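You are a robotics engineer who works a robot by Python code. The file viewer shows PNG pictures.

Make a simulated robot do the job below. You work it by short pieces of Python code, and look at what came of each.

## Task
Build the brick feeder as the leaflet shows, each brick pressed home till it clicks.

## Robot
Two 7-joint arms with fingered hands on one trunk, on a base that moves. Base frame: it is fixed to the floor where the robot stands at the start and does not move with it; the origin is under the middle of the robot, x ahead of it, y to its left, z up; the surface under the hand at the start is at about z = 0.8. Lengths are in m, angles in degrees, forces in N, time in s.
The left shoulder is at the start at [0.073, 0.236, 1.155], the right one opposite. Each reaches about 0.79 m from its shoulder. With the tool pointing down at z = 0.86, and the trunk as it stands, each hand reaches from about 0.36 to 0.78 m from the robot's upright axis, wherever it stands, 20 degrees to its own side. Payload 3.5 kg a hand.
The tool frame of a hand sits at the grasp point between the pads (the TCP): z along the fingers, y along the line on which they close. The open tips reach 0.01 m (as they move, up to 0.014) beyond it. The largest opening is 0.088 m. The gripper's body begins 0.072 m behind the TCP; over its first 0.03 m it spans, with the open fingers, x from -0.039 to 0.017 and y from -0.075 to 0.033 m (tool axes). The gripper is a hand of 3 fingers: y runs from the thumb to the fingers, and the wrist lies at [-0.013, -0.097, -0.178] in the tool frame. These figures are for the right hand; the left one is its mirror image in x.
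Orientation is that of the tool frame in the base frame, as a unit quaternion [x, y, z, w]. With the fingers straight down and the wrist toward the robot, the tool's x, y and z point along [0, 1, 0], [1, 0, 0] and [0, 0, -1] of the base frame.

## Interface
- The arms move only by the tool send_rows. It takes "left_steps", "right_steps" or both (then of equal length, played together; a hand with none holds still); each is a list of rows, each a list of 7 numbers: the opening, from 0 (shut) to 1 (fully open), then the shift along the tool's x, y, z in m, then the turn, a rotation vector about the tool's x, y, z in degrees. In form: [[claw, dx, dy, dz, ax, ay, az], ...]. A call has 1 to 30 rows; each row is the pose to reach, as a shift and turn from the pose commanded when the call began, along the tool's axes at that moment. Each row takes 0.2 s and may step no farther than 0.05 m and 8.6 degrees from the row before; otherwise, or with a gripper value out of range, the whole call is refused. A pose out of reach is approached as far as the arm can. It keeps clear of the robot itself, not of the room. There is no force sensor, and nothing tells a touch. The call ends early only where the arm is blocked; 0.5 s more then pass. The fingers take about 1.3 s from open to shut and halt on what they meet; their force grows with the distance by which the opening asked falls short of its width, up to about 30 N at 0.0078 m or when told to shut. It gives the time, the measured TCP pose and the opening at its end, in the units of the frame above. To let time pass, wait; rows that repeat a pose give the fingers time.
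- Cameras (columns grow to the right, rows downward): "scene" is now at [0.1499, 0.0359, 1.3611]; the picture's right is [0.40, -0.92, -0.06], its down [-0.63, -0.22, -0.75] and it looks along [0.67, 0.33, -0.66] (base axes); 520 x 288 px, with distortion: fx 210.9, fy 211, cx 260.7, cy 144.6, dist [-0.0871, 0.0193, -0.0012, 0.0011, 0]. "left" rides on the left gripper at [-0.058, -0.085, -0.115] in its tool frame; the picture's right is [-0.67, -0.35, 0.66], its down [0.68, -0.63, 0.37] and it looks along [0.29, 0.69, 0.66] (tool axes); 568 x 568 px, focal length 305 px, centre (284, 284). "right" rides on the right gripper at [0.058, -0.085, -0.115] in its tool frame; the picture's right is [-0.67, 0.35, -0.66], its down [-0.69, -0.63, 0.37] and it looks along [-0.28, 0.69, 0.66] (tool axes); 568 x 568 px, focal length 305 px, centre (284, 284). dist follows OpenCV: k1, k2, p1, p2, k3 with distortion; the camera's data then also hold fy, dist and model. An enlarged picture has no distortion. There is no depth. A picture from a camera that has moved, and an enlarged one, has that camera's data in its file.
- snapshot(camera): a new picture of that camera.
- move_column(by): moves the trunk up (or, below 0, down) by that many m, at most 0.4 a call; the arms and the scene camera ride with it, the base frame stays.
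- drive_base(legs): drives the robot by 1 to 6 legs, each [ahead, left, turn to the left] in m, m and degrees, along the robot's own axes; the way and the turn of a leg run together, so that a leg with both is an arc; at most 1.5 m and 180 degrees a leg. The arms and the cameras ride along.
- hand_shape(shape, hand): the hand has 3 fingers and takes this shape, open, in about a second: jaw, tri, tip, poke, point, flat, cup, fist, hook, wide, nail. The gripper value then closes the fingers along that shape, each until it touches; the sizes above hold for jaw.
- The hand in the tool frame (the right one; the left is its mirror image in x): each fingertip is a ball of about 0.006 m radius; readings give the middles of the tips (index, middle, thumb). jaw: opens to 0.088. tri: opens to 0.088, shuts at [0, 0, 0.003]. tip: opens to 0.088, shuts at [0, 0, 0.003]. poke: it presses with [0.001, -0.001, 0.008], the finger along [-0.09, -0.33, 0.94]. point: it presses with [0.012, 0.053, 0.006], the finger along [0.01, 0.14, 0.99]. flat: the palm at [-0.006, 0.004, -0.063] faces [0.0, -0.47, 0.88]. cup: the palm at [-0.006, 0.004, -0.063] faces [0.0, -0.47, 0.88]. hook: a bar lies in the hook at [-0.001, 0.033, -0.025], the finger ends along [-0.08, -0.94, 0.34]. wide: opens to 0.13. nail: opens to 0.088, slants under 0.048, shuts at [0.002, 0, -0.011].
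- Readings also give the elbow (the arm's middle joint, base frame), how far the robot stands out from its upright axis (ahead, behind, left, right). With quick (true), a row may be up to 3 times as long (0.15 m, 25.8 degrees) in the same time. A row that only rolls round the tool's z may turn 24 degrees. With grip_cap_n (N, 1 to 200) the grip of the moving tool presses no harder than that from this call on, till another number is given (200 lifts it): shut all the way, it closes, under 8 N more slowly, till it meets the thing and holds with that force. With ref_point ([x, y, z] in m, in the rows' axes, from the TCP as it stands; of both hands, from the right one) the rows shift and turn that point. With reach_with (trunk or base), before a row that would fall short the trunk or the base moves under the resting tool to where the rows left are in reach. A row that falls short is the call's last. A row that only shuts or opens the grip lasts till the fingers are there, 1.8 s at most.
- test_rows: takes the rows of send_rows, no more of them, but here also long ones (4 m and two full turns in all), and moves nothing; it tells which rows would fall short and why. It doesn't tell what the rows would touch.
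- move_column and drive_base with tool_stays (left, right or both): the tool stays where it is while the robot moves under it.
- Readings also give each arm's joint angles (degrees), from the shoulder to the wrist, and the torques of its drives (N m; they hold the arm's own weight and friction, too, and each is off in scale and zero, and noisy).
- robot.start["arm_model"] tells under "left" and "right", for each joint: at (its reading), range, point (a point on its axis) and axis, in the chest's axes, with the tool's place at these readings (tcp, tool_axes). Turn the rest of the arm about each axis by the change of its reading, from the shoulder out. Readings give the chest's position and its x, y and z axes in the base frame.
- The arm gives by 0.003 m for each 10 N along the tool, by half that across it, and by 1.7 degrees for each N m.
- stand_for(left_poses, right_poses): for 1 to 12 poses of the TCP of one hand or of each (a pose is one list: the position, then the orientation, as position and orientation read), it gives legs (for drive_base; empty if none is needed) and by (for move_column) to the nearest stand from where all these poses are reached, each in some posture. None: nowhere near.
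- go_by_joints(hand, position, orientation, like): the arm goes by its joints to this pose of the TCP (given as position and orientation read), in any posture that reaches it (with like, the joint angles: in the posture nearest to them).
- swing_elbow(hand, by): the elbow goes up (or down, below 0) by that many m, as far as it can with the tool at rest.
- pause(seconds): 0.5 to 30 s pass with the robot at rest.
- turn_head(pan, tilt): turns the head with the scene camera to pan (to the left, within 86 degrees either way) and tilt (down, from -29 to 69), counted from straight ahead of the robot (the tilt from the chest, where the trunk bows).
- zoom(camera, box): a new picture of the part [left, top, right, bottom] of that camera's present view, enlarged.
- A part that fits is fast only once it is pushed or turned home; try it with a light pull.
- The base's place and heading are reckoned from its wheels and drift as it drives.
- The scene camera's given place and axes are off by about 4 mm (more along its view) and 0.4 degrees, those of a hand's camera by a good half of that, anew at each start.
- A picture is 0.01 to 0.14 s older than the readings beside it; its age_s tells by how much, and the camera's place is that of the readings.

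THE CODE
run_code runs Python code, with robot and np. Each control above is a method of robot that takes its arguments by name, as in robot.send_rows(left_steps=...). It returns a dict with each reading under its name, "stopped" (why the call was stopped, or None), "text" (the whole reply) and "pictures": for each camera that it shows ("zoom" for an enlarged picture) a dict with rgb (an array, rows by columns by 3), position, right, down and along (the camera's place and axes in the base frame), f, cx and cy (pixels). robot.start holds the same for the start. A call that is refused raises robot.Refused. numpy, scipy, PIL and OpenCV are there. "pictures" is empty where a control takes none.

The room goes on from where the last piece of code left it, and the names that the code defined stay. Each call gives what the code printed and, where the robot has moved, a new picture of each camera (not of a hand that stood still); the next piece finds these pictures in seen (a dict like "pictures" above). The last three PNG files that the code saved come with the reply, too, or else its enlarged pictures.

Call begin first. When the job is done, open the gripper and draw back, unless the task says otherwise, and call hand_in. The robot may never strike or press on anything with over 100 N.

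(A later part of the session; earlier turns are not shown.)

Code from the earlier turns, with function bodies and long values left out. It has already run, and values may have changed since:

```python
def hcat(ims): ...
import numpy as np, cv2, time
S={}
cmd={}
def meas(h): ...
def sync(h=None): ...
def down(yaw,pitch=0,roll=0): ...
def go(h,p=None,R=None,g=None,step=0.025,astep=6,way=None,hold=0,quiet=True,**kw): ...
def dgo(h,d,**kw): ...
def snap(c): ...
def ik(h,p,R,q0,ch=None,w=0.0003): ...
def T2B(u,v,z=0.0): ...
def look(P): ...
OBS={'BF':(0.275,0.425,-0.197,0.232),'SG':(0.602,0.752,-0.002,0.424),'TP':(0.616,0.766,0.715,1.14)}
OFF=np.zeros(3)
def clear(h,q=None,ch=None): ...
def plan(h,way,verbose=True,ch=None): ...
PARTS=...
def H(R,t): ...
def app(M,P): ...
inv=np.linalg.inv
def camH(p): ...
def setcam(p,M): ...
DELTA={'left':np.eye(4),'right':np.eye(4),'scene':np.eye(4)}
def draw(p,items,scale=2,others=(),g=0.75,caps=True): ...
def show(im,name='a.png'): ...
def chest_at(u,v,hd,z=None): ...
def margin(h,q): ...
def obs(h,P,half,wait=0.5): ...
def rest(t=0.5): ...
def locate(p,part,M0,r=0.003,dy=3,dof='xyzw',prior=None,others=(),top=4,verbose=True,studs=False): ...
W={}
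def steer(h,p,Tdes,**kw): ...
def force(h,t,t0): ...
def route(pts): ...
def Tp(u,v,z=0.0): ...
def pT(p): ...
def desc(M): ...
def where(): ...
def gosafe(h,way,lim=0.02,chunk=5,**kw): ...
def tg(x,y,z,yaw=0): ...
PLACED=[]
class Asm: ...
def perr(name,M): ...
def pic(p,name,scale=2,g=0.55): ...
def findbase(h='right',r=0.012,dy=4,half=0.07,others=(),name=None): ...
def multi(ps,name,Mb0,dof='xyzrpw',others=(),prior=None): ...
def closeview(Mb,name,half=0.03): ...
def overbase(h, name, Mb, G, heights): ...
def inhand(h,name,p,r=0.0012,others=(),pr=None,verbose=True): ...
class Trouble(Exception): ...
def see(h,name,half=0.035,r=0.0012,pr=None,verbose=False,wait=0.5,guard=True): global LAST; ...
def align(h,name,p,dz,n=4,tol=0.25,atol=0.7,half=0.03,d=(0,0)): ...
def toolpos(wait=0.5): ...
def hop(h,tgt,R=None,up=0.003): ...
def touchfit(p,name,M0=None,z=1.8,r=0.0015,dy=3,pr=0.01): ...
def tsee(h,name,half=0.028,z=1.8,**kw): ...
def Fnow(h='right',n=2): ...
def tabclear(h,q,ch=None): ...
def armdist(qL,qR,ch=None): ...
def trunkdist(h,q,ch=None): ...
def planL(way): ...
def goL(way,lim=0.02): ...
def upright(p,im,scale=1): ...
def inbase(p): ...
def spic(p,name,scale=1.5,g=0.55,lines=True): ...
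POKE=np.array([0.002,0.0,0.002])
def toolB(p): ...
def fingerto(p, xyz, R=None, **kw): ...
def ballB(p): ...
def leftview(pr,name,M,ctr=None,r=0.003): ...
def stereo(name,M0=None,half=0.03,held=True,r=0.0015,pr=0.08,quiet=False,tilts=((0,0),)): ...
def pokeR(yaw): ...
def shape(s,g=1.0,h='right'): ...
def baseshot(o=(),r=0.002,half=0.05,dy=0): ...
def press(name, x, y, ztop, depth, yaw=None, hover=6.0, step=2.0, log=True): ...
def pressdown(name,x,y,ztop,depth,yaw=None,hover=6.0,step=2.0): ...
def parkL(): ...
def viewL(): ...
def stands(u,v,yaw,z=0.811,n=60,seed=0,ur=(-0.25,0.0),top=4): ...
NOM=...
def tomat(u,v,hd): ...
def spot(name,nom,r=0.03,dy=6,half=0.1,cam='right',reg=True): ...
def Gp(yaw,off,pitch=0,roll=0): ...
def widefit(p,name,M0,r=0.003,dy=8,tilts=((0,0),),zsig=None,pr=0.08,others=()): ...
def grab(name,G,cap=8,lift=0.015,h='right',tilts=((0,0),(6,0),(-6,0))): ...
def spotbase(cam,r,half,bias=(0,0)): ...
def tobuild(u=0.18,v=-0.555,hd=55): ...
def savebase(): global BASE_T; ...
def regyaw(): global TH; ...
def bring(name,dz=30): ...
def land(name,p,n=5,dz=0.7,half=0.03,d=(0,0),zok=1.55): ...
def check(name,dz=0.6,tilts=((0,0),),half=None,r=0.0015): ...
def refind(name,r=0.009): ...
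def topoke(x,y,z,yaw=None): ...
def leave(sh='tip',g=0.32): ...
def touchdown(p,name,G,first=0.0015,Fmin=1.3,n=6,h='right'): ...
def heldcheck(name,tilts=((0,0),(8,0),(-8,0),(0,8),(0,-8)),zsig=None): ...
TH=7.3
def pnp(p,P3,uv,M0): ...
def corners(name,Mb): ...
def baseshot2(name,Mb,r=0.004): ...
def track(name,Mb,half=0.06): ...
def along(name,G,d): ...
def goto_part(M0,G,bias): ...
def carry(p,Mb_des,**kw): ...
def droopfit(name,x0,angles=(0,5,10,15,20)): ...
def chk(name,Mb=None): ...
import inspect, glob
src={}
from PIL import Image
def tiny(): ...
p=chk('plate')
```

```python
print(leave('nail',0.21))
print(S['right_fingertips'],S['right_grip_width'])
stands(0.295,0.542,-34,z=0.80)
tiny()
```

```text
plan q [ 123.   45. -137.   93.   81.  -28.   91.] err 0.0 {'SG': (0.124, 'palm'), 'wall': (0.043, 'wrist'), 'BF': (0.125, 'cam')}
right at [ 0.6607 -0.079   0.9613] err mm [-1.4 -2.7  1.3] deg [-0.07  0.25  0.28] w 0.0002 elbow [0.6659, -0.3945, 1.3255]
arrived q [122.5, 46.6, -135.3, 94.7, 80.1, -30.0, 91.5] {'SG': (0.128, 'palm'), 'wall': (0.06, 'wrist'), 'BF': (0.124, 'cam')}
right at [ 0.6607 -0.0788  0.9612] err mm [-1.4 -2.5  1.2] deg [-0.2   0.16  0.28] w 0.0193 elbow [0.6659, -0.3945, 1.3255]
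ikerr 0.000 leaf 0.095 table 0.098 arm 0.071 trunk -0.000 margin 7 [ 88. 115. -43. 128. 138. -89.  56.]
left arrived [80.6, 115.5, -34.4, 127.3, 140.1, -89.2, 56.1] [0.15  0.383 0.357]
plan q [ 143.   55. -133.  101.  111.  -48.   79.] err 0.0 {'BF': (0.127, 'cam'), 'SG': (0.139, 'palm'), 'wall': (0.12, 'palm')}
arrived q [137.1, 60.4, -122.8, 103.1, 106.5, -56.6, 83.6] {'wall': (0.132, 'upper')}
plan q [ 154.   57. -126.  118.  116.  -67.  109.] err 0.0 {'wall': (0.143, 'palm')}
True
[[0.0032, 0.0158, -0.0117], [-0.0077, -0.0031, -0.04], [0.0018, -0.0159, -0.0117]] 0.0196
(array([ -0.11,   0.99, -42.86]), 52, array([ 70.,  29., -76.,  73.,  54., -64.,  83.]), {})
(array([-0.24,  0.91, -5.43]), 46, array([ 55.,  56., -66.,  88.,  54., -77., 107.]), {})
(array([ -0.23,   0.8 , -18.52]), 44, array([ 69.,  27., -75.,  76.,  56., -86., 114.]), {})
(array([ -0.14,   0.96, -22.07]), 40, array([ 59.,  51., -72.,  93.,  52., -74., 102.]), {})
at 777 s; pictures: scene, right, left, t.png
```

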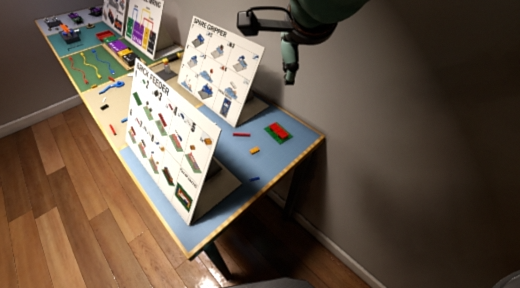

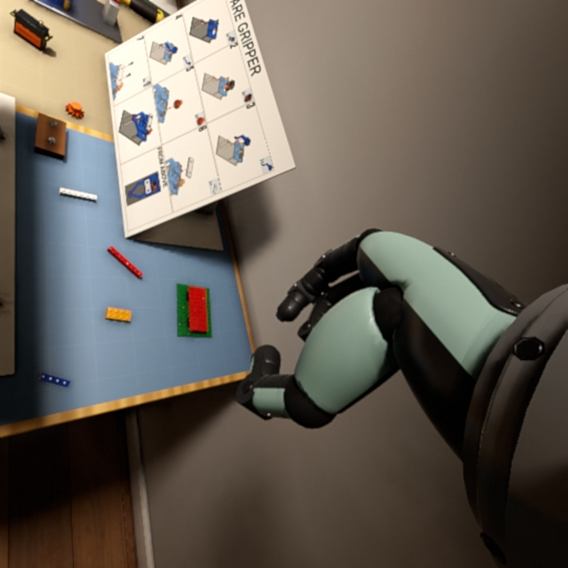

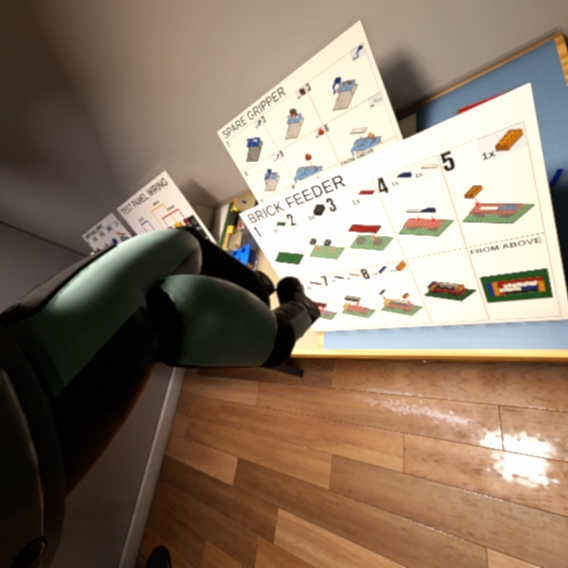

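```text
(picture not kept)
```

```python
from PIL import Image
r1=robot.zoom(camera='left',box=[380,150,475,245])['pictures']['zoom']
r2=robot.zoom(camera='left',box=[468,232,563,327])['pictures']['zoom']
r3=robot.zoom(camera='left',box=[405,240,500,335])['pictures']['zoom']
show(np.hstack([r1['rgb'],r2['rgb'],r3['rgb']]))
```

```text
at 777 s; pictures: a.png
```

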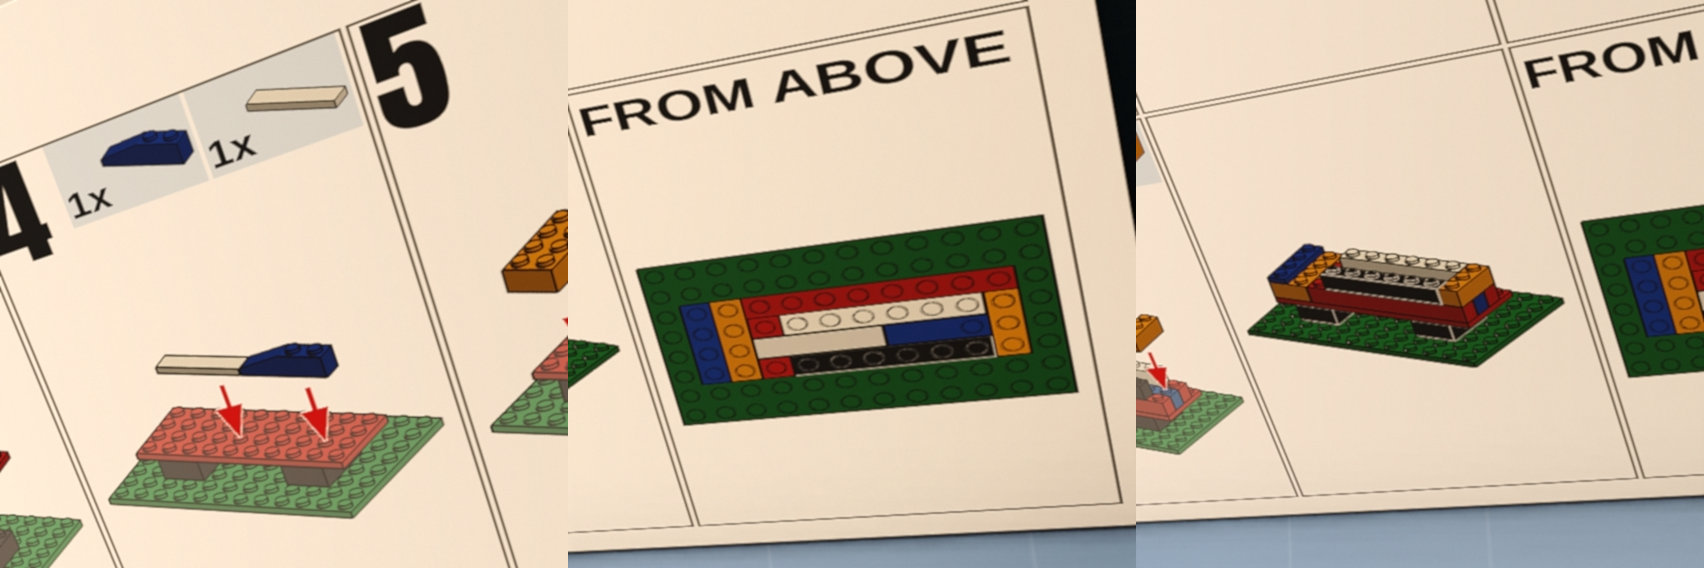

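```python
shape('tip'); go('right',g=0.23,hold=1,grip_cap_n=8); print(S['right_fingertips'],S['right_grip_width'])
stands(0.772,0.619,-22,z=0.811,n=80,ur=(-0.08,0.0),top=6)
print(src['stands'][1][:100]); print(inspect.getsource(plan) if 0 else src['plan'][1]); print(src['body_pts'][1]); print(src['chest_at'][1]); print(src['down'][1])
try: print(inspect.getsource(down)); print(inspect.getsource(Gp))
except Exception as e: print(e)
tiny()
```

```text
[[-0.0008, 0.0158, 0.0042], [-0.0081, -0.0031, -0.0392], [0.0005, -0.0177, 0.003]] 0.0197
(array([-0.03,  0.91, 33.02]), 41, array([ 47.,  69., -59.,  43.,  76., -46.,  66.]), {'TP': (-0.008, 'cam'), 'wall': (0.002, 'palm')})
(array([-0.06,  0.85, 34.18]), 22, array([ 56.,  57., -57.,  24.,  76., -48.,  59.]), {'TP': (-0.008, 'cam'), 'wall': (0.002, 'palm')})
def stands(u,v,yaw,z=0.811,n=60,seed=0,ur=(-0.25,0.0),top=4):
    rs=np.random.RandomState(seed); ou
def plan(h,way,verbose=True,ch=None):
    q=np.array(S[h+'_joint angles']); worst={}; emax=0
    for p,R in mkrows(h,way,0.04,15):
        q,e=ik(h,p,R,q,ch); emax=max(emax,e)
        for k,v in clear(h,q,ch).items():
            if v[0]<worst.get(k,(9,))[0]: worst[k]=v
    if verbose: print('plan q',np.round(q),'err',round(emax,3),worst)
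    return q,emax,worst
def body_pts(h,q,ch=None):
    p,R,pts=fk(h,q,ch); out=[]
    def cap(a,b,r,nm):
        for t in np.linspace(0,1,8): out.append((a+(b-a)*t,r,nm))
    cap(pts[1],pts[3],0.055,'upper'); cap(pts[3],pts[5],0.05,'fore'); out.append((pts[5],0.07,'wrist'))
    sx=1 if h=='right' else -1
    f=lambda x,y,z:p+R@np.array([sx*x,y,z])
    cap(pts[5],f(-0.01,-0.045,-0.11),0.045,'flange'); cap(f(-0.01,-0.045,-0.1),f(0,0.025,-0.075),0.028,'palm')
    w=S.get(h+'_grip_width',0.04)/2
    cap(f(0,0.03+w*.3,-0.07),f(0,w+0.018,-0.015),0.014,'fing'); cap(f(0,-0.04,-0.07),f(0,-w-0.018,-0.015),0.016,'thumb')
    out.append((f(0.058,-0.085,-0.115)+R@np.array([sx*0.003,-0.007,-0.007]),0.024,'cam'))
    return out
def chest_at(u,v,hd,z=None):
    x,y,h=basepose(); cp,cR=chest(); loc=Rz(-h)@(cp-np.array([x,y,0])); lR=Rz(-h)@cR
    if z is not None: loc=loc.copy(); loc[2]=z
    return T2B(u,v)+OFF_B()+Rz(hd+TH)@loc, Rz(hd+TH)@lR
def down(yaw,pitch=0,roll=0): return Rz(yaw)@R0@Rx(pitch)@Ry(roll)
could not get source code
at 780 s; pictures: scene, t.png
```

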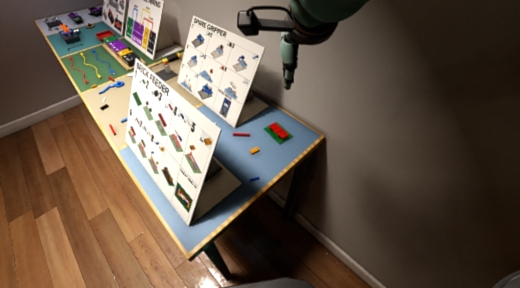

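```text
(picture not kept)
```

```python
code='''
def stands(u,v,yaw,z=0.811,n=60,seed=0,ur=(-0.25,0.0),top=4,pitch=0,roll=0,vr=(-0.3,0.5),hr=None):
    rs=np.random.RandomState(seed); out=[]
    for i in range(n):
        hd=rs.uniform(*(hr or (max(-50,yaw-70),min(35,yaw+60)))); su=rs.uniform(*ur); sv=v+rs.uniform(*vr); ch=chest_at(su,sv,hd); m=99; cl=1
        for dz in(0,0.3):
            q,e=ik('right',Tp(u-(0.05 if dz else 0),v,z+dz),down(TH+yaw,pitch,roll),[70,35,-70,80,70,-80,100] if dz==0 else q,ch)
            if e>0.003: m=-1; break
            m=min(m,margin('right',q))
            if dz==0: q0=q; c0=clear('right',q,ch); cl=min([x[0] for x in c0.values()]+[0.1])
        if m>0: out.append((min(m,35)/35+min(cl,0.04)/0.04+m/500,np.round([su,sv,hd],2),round(m),np.round(q0),c0))
    for o in sorted(out,key=lambda o:-o[0])[:top]: print(o[1:])
def Gp(yaw,off,pitch=0,roll=0): return H(down(yaw,pitch,roll),off)
'''
open('lib34.py','w').write(code); exec(code)
for pi,ro in [(10,15),(-10,15),(10,-15),(-10,-15)]:
    R=down(-22,pi,ro); print(pi,ro,'z axis',np.round(R[:,2],2))
stands(0.772,0.619,-22,n=50,ur=(-0.06,0.0),top=4,pitch=-10,roll=15,vr=(0,0.4),hr=(-10,35))
tiny()
```

```text
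10 15 z axis [-0.06  0.3  -0.95]
-10 15 z axis [ 0.25  0.18 -0.95]
10 -15 z axis [-0.25 -0.18 -0.95]
-10 -15 z axis [ 0.06 -0.3  -0.95]
(array([-0.  ,  0.72, 23.08]), 52, array([ 59.,  50., -67.,  60.,  41., -54., 114.]), {'SG': (0.125, 'wrist'), 'TP': (0.006, 'cam'), 'wall': (0.017, 'fing')})
(array([-0.02,  0.74, 28.09]), 51, array([ 54.,  59., -65.,  62.,  41., -50., 114.]), {'SG': (0.125, 'wrist'), 'TP': (0.006, 'cam'), 'wall': (0.017, 'fing')})
(array([-0.03,  0.78, 32.51]), 50, array([ 39.,  64., -46.,  64.,  40., -47., 103.]), {'SG': (0.125, 'wrist'), 'TP': (0.006, 'cam'), 'wall': (0.017, 'fing')})
(array([-0.02,  0.66, 26.28]), 50, array([ 63.,  45., -69.,  52.,  43., -55., 116.]), {'SG': (0.125, 'wrist'), 'TP': (0.006, 'cam'), 'wall': (0.017, 'fing')})
at 780 s; pictures: t.png
```

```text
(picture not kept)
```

```python
tomat(-0.02,0.72,23); look(Tp(0.72,0.6,0.8)); print(where())
ok=gosafe('right',[(Tp(0.60,0.57,1.15),down(TH+0,-10,10)),(Tp(0.66,0.57,1.02),down(TH+0,-10,10))])
p=spot('slope',NOM['slope'],reg=False,half=0.1)
show(draw(p,[(PARTS['slope'],W['slope'])],1.5))
```

```text
base T [-0.1667 -0.5527] 54.7 None
base T [-0.1812 -0.5459] 2.8 None
base T [-0.1807  0.7159] 23.0 None
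base T [-0.0446  0.7297] 23.1 None
(array([-0.0225,  0.7173]), np.float64(23.1))
plan q [ 119.   87. -130.  103.   64.  -38.  101.] err 0.0 {'SG': (0.131, 'palm'), 'wall': (0.125, 'palm'), 'TP': (0.145, 'fing')}
arrived q [113.8, 89.5, -122.3, 104.8, 65.3, -41.9, 99.3] {'SG': (0.133, 'palm'), 'TP': (0.146, 'fing'), 'wall': (0.129, 'palm')}
slope T(0.7883 0.6012 0.8000) yawT -121.09 pitch 0.00 roll 0.00 {'n': 167, 'inl': 147, 'rms': 0.57, 'sig': array([0.12, 0.16, 0.72])} [0.92, 0.92, 0.92, 0.92, 0.92]
at 804 s; pictures: scene, right, left, a.png
```

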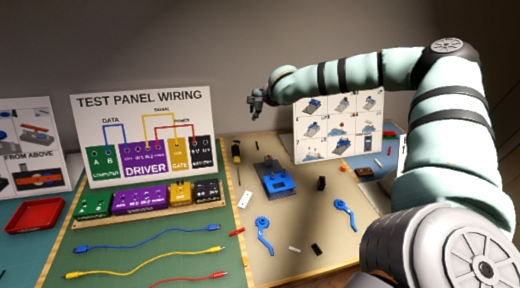

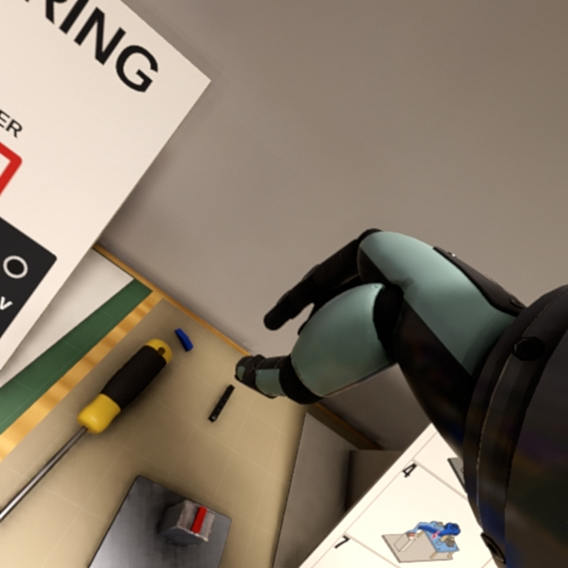

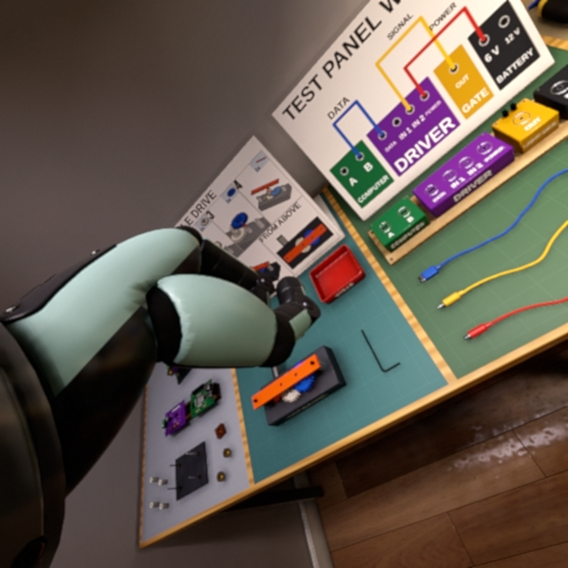

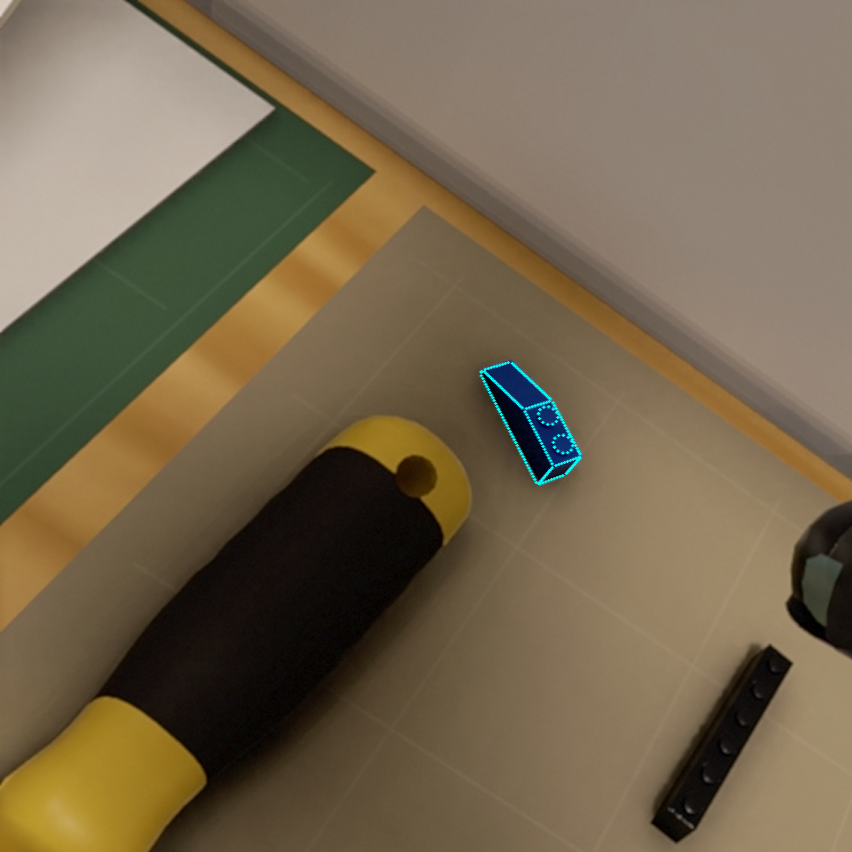

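```python
def rayz(p,uv,z):
    uv=np.array(uv,float); d=p['along']+p['right']*(uv[0]-p['cx'])/p['f']+p['down']*(uv[1]-p['cy'])/p['f']
    return p['position']+d*(z-p['position'][2])/d[2]
pb=spot('blk16',NOM['blk16'],reg=False,half=0.06)
for nm,uv,z in [('table back edge',(215,5),0.8),('table back edge',(850,485),0.8),('mat corner',(423,207),0.8),('green corner',(374,171),0.8),('leaflet foot',(275,108),0.802),('leaflet foot',(0,332),0.802),('handle end',(445,440),0.812),('handle r',(445,540),0.812),('handle l',(325,452),0.812),('handle r2',(205,780),0.812),('handle l2',(105,697),0.812)]:
    print(nm,np.round(pT(rayz(p,np.array(uv)/1.5,z)),3))
s=snap('right'); s=setcam(s,camH(s)@DELTA['right']); s['cx']-=0.5; s['cy']-=0.5
print('top corner',np.round(pT(rayz(s,(211,80),1.063)),3),'bottom', np.round(pT(rayz(s,(0,372),0.85)),3))
show(draw(pb,[(PARTS['blk16'],W['blk16'])],1))
```

```text
blk16 T(0.7467 0.5211 0.8000) yawT -4.92 pitch 0.00 roll 0.00 {'n': 261, 'inl': 226, 'rms': 0.62, 'sig': array([0.11, 0.05, 0.19])} [0.83, 0.83, 0.82, 0.83, 0.83]
table back edge [0.838 0.728 0.8  ]
table back edge [0.832 0.519 0.8  ]
mat corner [0.824 0.655 0.8  ]
green corner [0.825 0.67  0.8  ]
leaflet foot [0.821 0.697 0.802]
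leaflet foot [0.733 0.697 0.802]
handle end [0.764 0.613 0.812]
handle r [0.744 0.599 0.812]
handle l [0.746 0.631 0.812]
handle r2 [0.679 0.608 0.812]
handle l2 [0.682 0.631 0.812]
top corner [0.789 0.7   1.063] bottom [0.642 0.692 0.85 ]
at 804 s; pictures: scene, a.png
```

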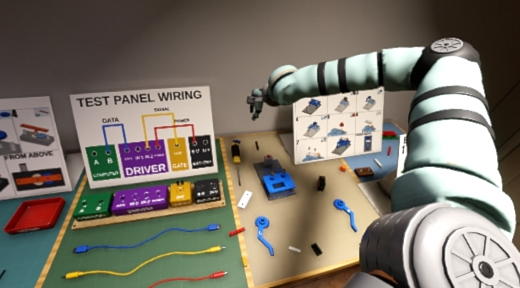

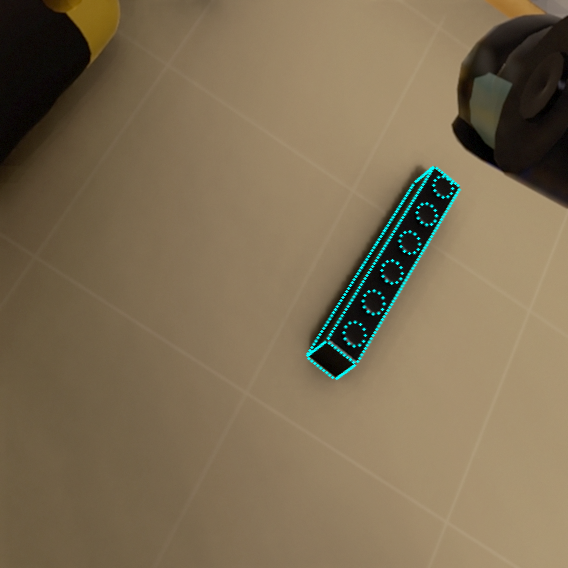

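```python
OFF[:2]+=np.array([0.015,-0.018]); print(desc(W['slope']),where())
open('lib34.py','a').write('\n'+inspect.getsource(tiny) if 0 else '')
shape('poke')
R=pokeR(TH+25); print(np.round(R[:,2],2),POKE)
b=app(W['slope'],np.array([-0.022,0,0.06]))
ok=gosafe('right',[(b-R@POKE+T2B(-0.03,-0.03,0.04),R),(b-R@POKE,None)])
p=obs('right',W['slope'][:3,3],0.05); W['slope']=locate(p,PARTS['slope'],W['slope'],r=0.006,dy=3,top=3)
print(np.round(app(inv(W['slope'])@p['tool'],POKE)*1000,1))
show(draw(p,[(PARTS['slope'],W['slope'])],1.2))
```

```text
T(0.7733 0.6192 0.8000) yawT -121.09 pitch 0.00 roll 0.00 (array([-0.0375,  0.7353]), np.float64(23.1))
[ 0.23  0.25 -0.94] [0.002 0.    0.002]
plan q [  80.   48. -122.   35.   35.   16.   92.] err 0.0 {'SG': (0.059, 'wrist'), 'TP': (0.075, 'cam'), 'wall': (0.01, 'palm')}
plan too close
slope T(0.7732 0.6190 0.8000) yawT -120.71 pitch 0.00 roll 0.00 {'n': 167, 'inl': 136, 'rms': 0.7, 'sig': array([0.29, 0.1 , 0.4 , 0.49])} [0.91, 0.91, 0.91]
[ 89.2 -96.4 217.8]
at 806 s; pictures: scene, right, a.png
```

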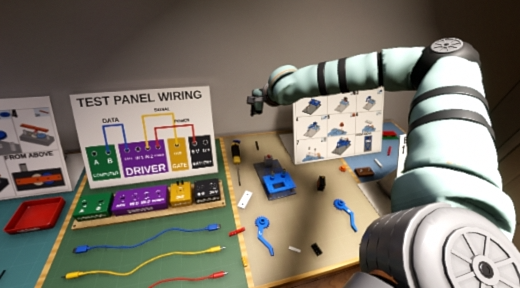

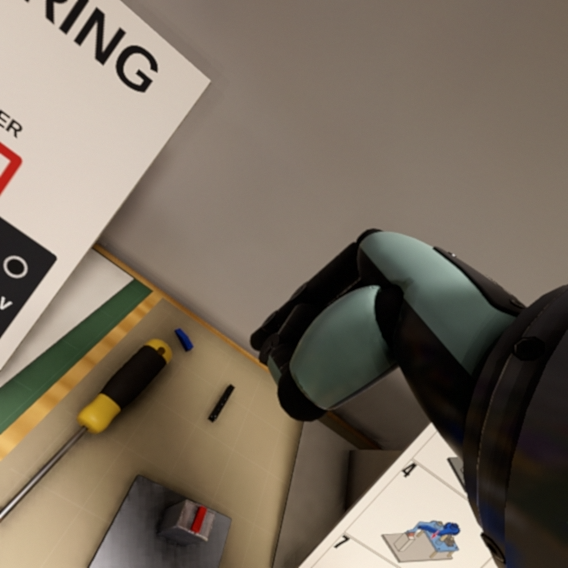

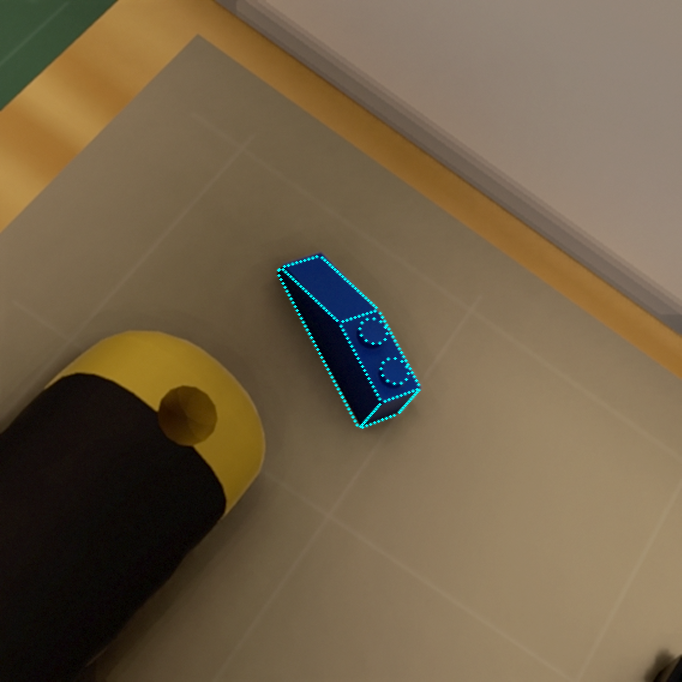

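```python
R=down(TH+18,-30,5)
b=app(W['slope'],np.array([-0.021,0,0.05]))
ok=gosafe('right',[(b-R@POKE+T2B(-0.04,-0.03,0.05),R),(b-R@POKE,None)])
p=obs('right',W['slope'][:3,3],0.05); W['slope']=locate(p,PARTS['slope'],W['slope'],r=0.006,dy=3,top=3)
print(np.round(app(inv(W['slope'])@p['tool'],p['tips'][0])*1000,1))
show(draw(p,[(PARTS['slope'],W['slope'])],1.2))
```

```text
plan q [ 60.  53. -72.  47. -21.  -6. 121.] err 0.0 {'SG': (0.071, 'wrist'), 'TP': (0.064, 'cam'), 'wall': (0.019, 'fing'), 'BF': (0.131, 'upper')}
arrived q [61.5, 54.9, -75.1, 49.8, -22.5, -8.1, 125.9] {'SG': (0.073, 'wrist'), 'TP': (0.067, 'cam'), 'wall': (0.022, 'fing')}
slope T(0.7711 0.6175 0.8000) yawT -121.86 pitch 0.00 roll 0.00 {'n': 161, 'inl': 117, 'rms': 0.79, 'sig': array([0.42, 0.09, 0.34, 0.6 ])} [0.66, 0.64, 0.7]
[-21.3  -2.6  49.7]
at 810 s; pictures: scene, right, a.png
```

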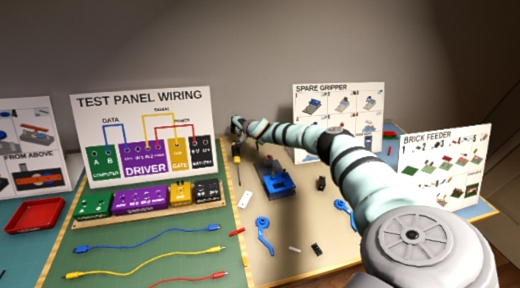

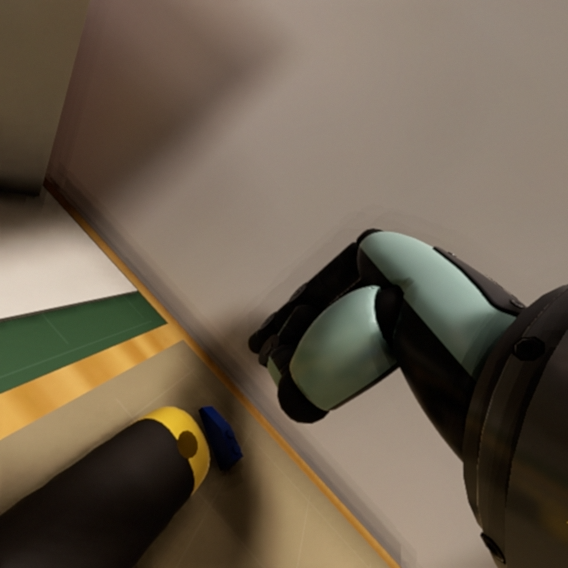

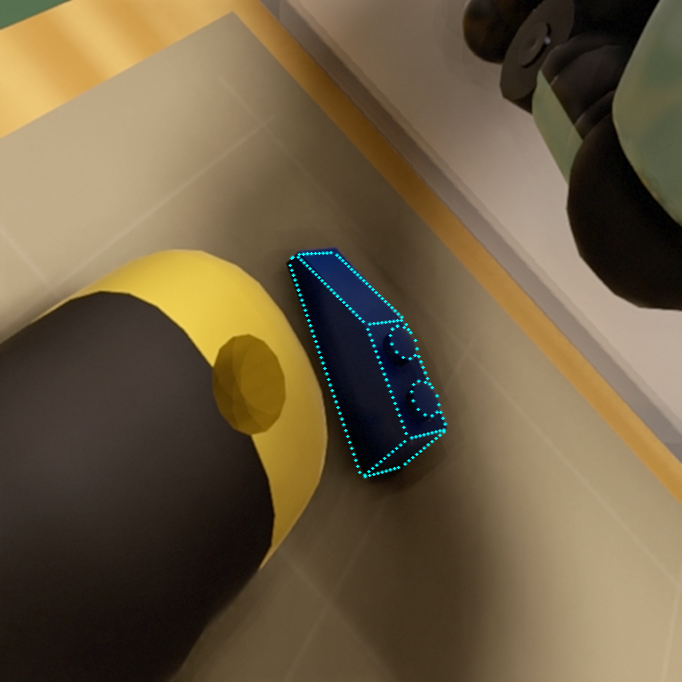

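```python
ok=gosafe('right',[(Tp(0.68,0.58,0.93),down(TH+15,0,0))])
shape('point'); print(S['right_fingertips'])
PT=np.array(S['right_fingertips'][0])
R=down(TH+12,14,0)
b=app(W['slope'],np.array([-0.021,0,0.05]))
ok=gosafe('right',[(b-R@PT+T2B(-0.02,-0.01,0.03),R),(b-R@PT,None)])
p=obs('right',W['slope'][:3,3],0.06); W['slope']=locate(p,PARTS['slope'],W['slope'],r=0.006,dy=3,top=3)
print(np.round(app(inv(W['slope'])@p['tool'],p['tips'])*1000,1))
show(draw(p,[(PARTS['slope'],W['slope'])],1.2))
```

```text
plan q [ 108.   71. -134.   81.   96.  -23.   53.] err 0.0 {'SG': (0.083, 'wrist'), 'TP': (0.082, 'palm'), 'wall': (0.042, 'fing')}
arrived q [114.2, 67.7, -146.0, 82.2, 99.9, -15.6, 51.6] {'SG': (0.112, 'flange'), 'TP': (0.096, 'palm'), 'wall': (0.084, 'palm')}
[[0.0116, 0.053, 0.0006], [-0.0079, -0.0065, -0.0467], [0.0157, 0.0281, -0.0233]]
plan q [  83.   41. -111.   18.  145.  -58.   15.] err 0.0 {'SG': (0.105, 'wrist'), 'TP': (0.057, 'cam'), 'wall': (0.021, 'palm')}
arrived q [83.3, 44.5, -108.9, 25.3, 139.2, -55.1, 18.6] {'SG': (0.106, 'wrist'), 'TP': (0.06, 'cam'), 'wall': (0.023, 'palm')}
slope T(0.7726 0.6162 0.8000) yawT -120.75 pitch 0.00 roll 0.00 {'n': 151, 'inl': 136, 'rms': 0.66, 'sig': array([0.22, 0.12, 0.38, 0.5 ])} [0.91, 0.91, 0.91]
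[[-18.4  -2.7  49.5]
 [ 22.8 -21.  111.9]
 [ -9.9 -18.9  78.9]]
at 817 s; pictures: scene, right, a.png
```

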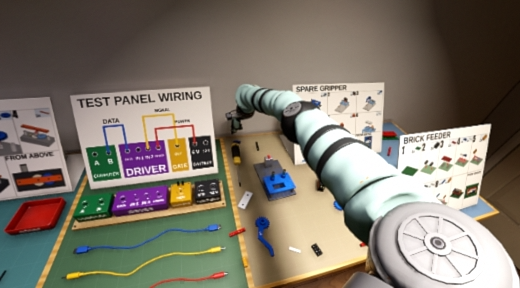

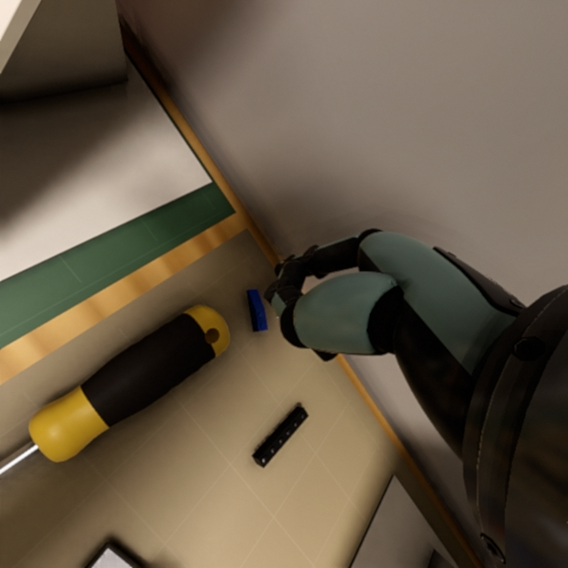

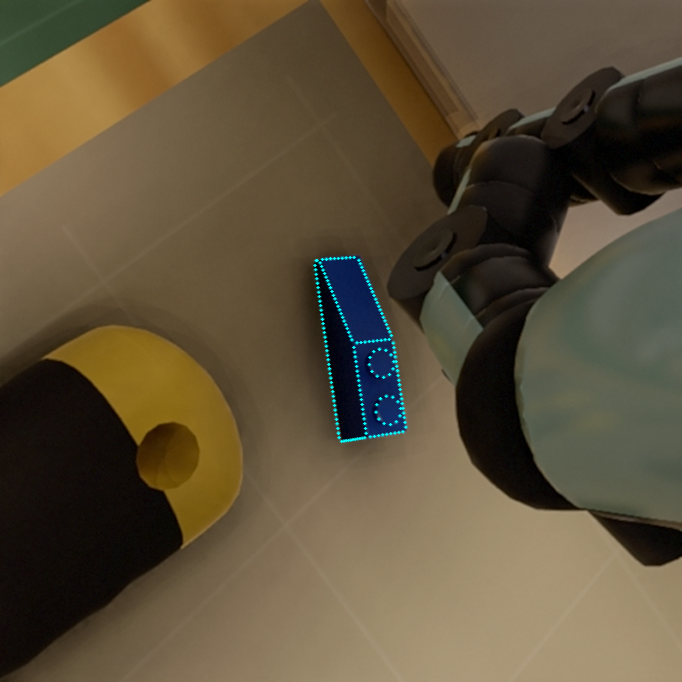

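```python
def tipto(p,M,xyz,**kw):
    T=p['tool'].copy(); T[:3,3]=app(M,np.array(xyz)/1000.)-T[:3,:3]@p['tips'][0]; kw.setdefault('step',0.008); return steer('right',p,T,**kw)
def seeS(r=0.004,dy=3):
    p=obs('right',W['slope'][:3,3],0.06); W['slope']=locate(p,PARTS['slope'],W['slope'],r=r,dy=dy,top=3)
    print(np.round(app(inv(W['slope'])@p['tool'],p['tips'][0])*1000,1),clear('right')); return p
tipto(p,W['slope'],(-20,0,22)); p=seeS(); a=draw(p,[(PARTS['slope'],W['slope'])],1)
tipto(p,W['slope'],(-19,0,11.5)); p=seeS(); b=draw(p,[(PARTS['slope'],W['slope'])],1)
show(hcat([a,b]))
```

```text
right at [0.6482 0.695  0.8493] err mm [-1.1  1.6 13.4] deg [-0.01 -0.08  0.08] w 0.0001 elbow [0.3292, 0.6017, 1.1186]
slope T(0.7736 0.6178 0.8001) yawT -120.69 pitch 0.00 roll 0.00 {'n': 151, 'inl': 118, 'rms': 0.65, 'sig': array([0.24, 0.13, 0.38, 0.58])} [0.79, 0.79, 0.79]
[-18.3  -1.8  34.7] {'SG': (0.104, 'wrist'), 'TP': (0.053, 'cam'), 'wall': (0.022, 'palm')}
right at [0.6482 0.6951 0.8437] err mm [-3.   1.8 31. ] deg [ 0.06 -0.15 -0.09] w 0.0001 elbow [0.329, 0.6029, 1.1132]
slope T(0.7727 0.6185 0.8001) yawT -120.16 pitch 0.00 roll 0.00 {'n': 151, 'inl': 101, 'rms': 0.63, 'sig': array([0.24, 0.12, 0.38, 0.59])} [0.7, 0.7, 0.7]
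[-17.6  -1.4  29.7] {'SG': (0.104, 'wrist'), 'TP': (0.052, 'cam'), 'wall': (0.023, 'palm')}
at 820 s; pictures: scene, right, a.png
```

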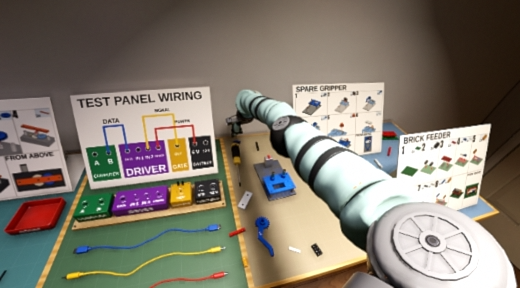

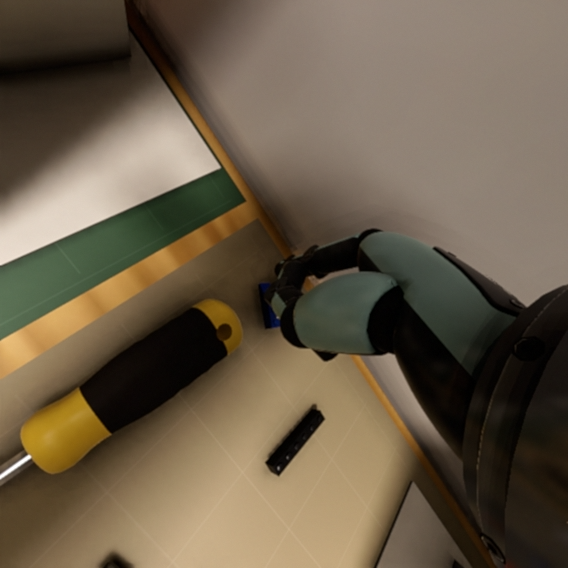

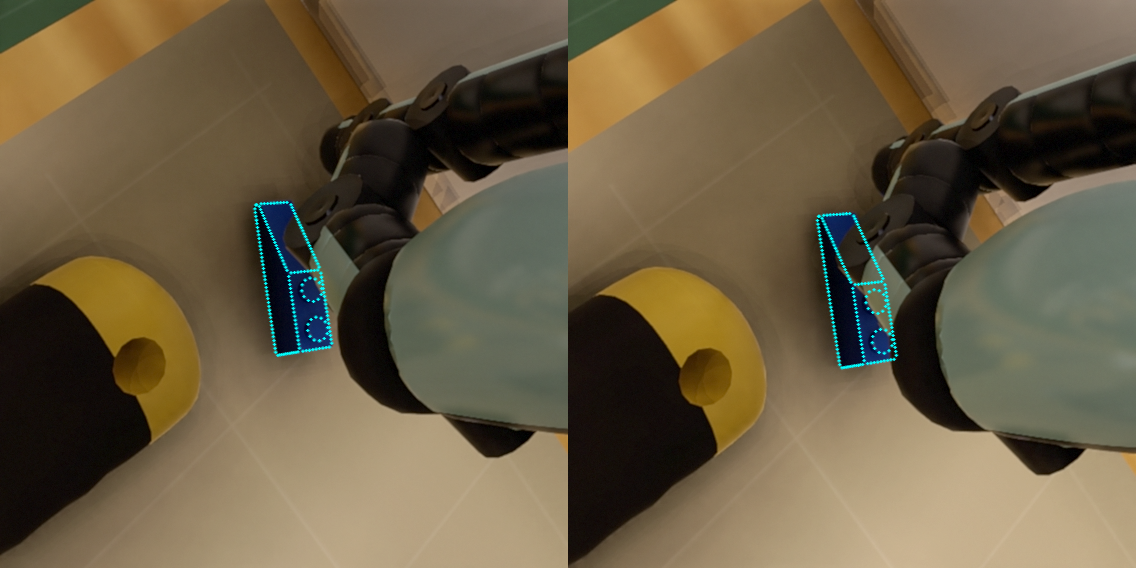

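```python
print(S['right_joint angles'],S['right_joint torques']); t1=np.array(S['right_joint torques'])
print([ (j['range']) for j in robot.start['arm_model']['right']['joints']] if 'joints' in robot.start['arm_model']['right'] else robot.start['arm_model']['right'].keys())
pm,Rm=meas('right'); print(pm,cmd['right'][0])
go('right',pm+[0,0,0.012],step=0.02)
print(S['right_joint angles'],S['right_joint torques']); print('F',force('right',t1,np.array(S['right_joint torques'])))
tiny()
```

```text
[79.3, 38.5, -105.1, 13.6, 141.3, -57.5, 13.1] [15.76, 6.32, 0.07, -2.53, 0.16, 0.19, 0.07]
dict_keys(['at', 'range', 'point', 'axis', 'slides', 'tcp', 'tool_axes'])
[0.6482 0.6951 0.8438] [0.6512 0.6933 0.8127]
right at [0.6426 0.6943 0.8868] err mm [-5.6 -0.8 31. ] deg [0.44 0.16 0.02] w 0.0001 elbow [0.3403, 0.5622, 1.1674]
[85.8, 49.9, -105.7, 34.4, 132.3, -55.7, 24.4] [15.72, 6.06, 1.39, -2.12, 0.17, 0.24, 0.06]
F [ 0.4195 -0.7838 -0.2056]
at 821 s; pictures: scene, right, t.png
```

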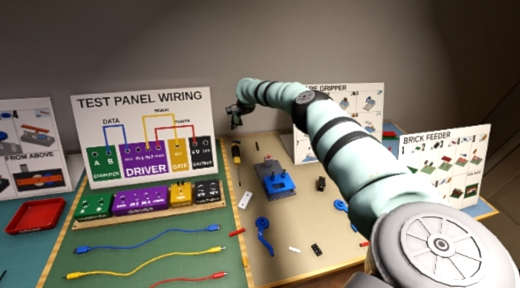

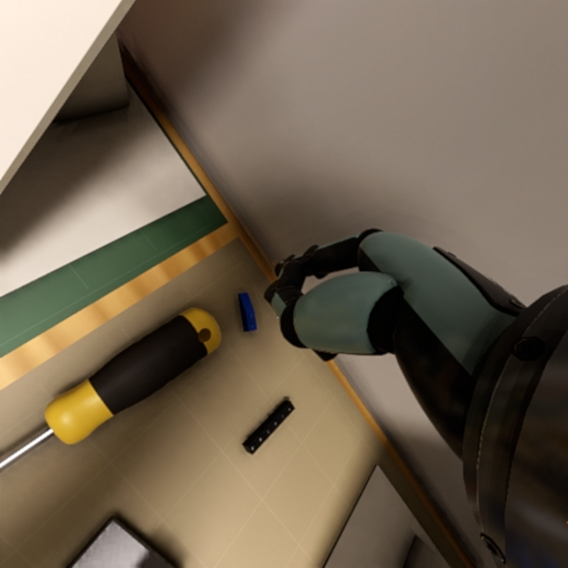

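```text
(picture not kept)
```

```python
rest(); sync('right'); print(meas('right')[0],cmd['right'][0])
gosafe('right',[(cmd['right'][0]+T2B(-0.07,-0.01,0.03),None)])
route([(0.0,0.72,23)]); print(where())
R=down(TH+12,12,0)
b=app(W['slope'],np.array([-0.021,0,0.06]))
ok=gosafe('right',[(b-R@PT+T2B(-0.01,-0.0,0.0),R)])
p=seeS(0.008); 
tipto(p,W['slope'],(-20,0,24)); p=seeS(); a=draw(p,[(PARTS['slope'],W['slope'])],1); print(S['right_joint angles'])
show(a)
```

```text
[0.6425 0.6943 0.8868] [0.6425 0.6943 0.8868]
plan q [  98.   68. -117.   72.  116.  -47.   46.] err 0.0 {'SG': (0.124, 'wrist'), 'TP': (0.071, 'palm'), 'wall': (0.059, 'palm')}
arrived q [101.2, 67.5, -121.2, 74.1, 116.9, -44.9, 46.0] {'SG': (0.142, 'flange'), 'TP': (0.074, 'palm'), 'wall': (0.097, 'palm')}
base T [-0.0079  0.7131] 22.9 None
(array([-0.0007,  0.7188]), np.float64(22.9))
plan q [  93.   58. -119.   61.  118.  -41.   43.] err 0.0 {'SG': (0.109, 'wrist'), 'TP': (0.069, 'cam'), 'wall': (0.033, 'palm')}
arrived q [93.4, 58.4, -117.9, 62.0, 117.3, -41.5, 43.1] {'SG': (0.111, 'wrist'), 'TP': (0.073, 'flange'), 'wall': (0.036, 'palm')}
slope T(0.7732 0.6168 0.8001) yawT -120.77 pitch 0.00 roll 0.00 {'n': 167, 'inl': 154, 'rms': 0.65, 'sig': array([0.24, 0.12, 0.38, 0.51])} [0.88, 0.88, 0.88]
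[-13.  -11.6  60.1] {'SG': (0.111, 'wrist'), 'TP': (0.073, 'flange'), 'wall': (0.036, 'palm')}
slope T(0.7726 0.6177 0.8001) yawT -121.56 pitch 0.00 roll 0.00 {'n': 151, 'inl': 81, 'rms': 0.76, 'sig': array([0.28, 0.14, 0.38, 0.93])} [0.54, 0.55, 0.54]
[-21.6   0.7  23.2] {'SG': (0.102, 'wrist'), 'TP': (0.049, 'cam'), 'wall': (0.021, 'palm')}
[86.2, 52.7, -113.2, 50.7, 120.4, -41.3, 36.2]
at 829 s; pictures: scene, right, left, a.png
```

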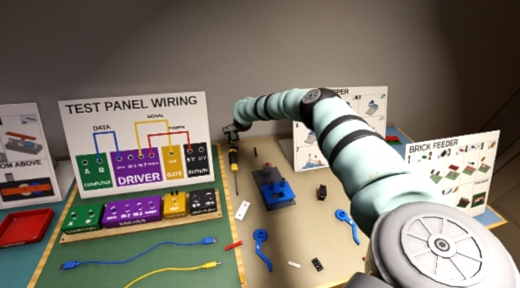

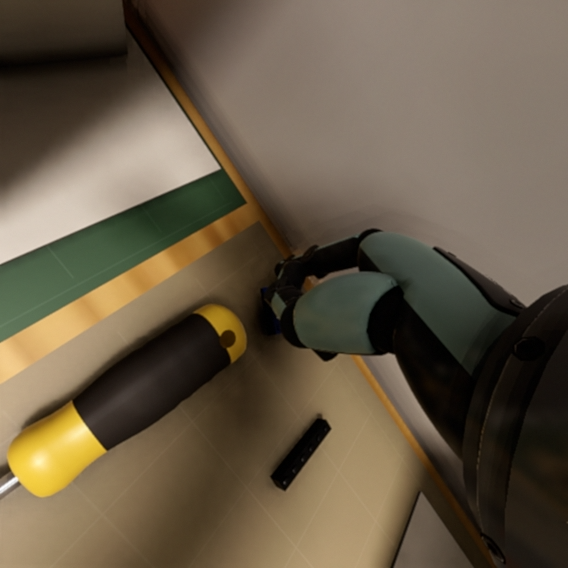

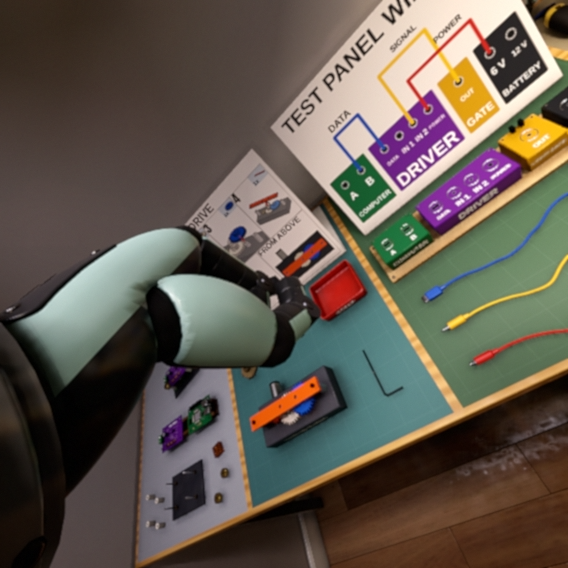

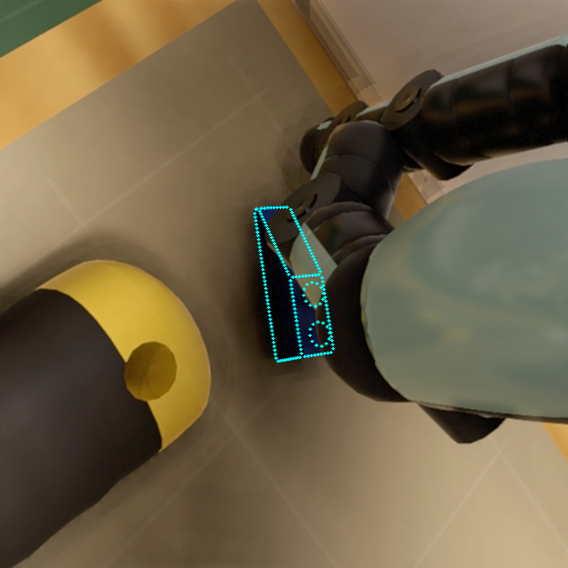

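```python
def pushS(p,L,y=0.0,z=11.3,up=0.04):
    M=W['slope']; b=app(inv(M)@p['tool'],p['tips'][0])*1000; c=cmd['right'][0]; f=lambda xyz:c+M[:3,:3]@(np.array(xyz)-b)/1000
    go('right',way=[(f((-19,y,22)),None),(f((-19,y,22)),None),(f((-18,y,z)),None),(f((-18,y,z)),None)],step=0.01)
    go('right',way=[(f((-10.5+L,y,z)),None)],step=0.004); print('z',S['right_position'])
    go('right',way=[(f((-13+L,y,z+2)),None),(f((-13+L,y,z+up*1000)),None)],step=0.015)
    W['slope']=M@tg(L,0,0)
pushS(p,18); p=seeS(0.008,18); show(draw(p,[(PARTS['slope'],W['slope'])],1.2))
```

```text
right at [0.6501 0.6941 0.8261] err mm [2.1 2.2 2.4] deg [-0.08  0.25 -0.05] w 0.0001 elbow [0.3781, 0.5339, 1.1597]
z [0.6377, 0.6692, 0.8243]
slope T(0.7653 0.6045 0.8002) yawT -120.27 pitch 0.00 roll 0.00 {'n': 167, 'inl': 150, 'rms': 0.62, 'sig': array([0.23, 0.1 , 0.38, 0.49])} [0.85, 0.85, 0.85]
[-8.3  0.7 51.4] {'SG': (0.089, 'wrist'), 'TP': (0.086, 'cam'), 'wall': (0.036, 'palm')}
at 833 s; pictures: scene, right, a.png
```

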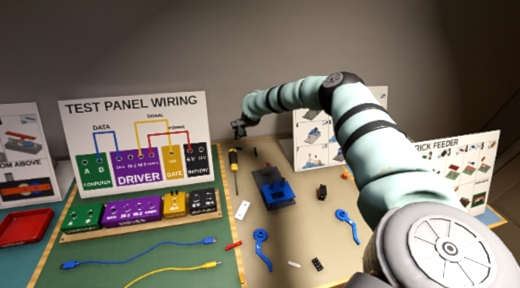

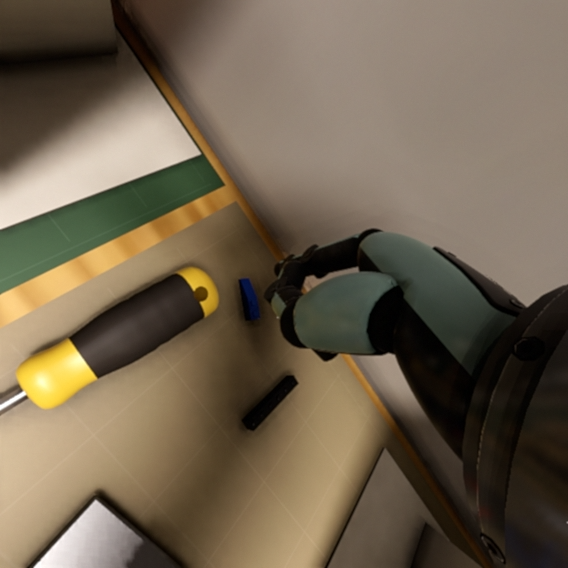

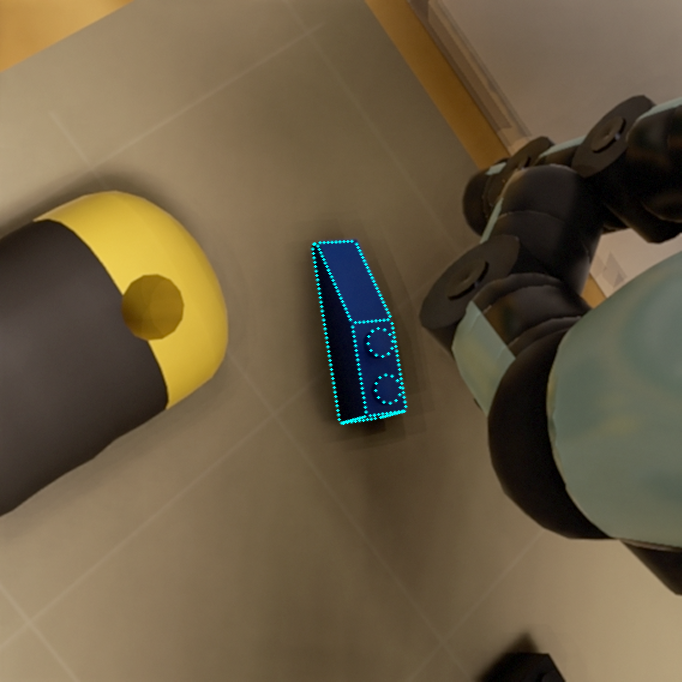

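```python
pushS(p,22,y=-1.5); p=seeS(0.008,24); show(draw(p,[(PARTS['slope'],W['slope'])],1.2))
```

```text
z [0.6278, 0.6544, 0.8241]
slope T(0.7551 0.5869 0.8002) yawT -119.56 pitch 0.00 roll 0.00 {'n': 151, 'inl': 142, 'rms': 0.7, 'sig': array([0.23, 0.12, 0.38, 0.51])} [0.85, 0.85, 0.85]
[-13.4  -1.6  52.2] {'SG': (0.083, 'wrist'), 'TP': (0.1, 'cam'), 'wall': (0.046, 'palm')}
at 839 s; pictures: scene, right, a.png
```

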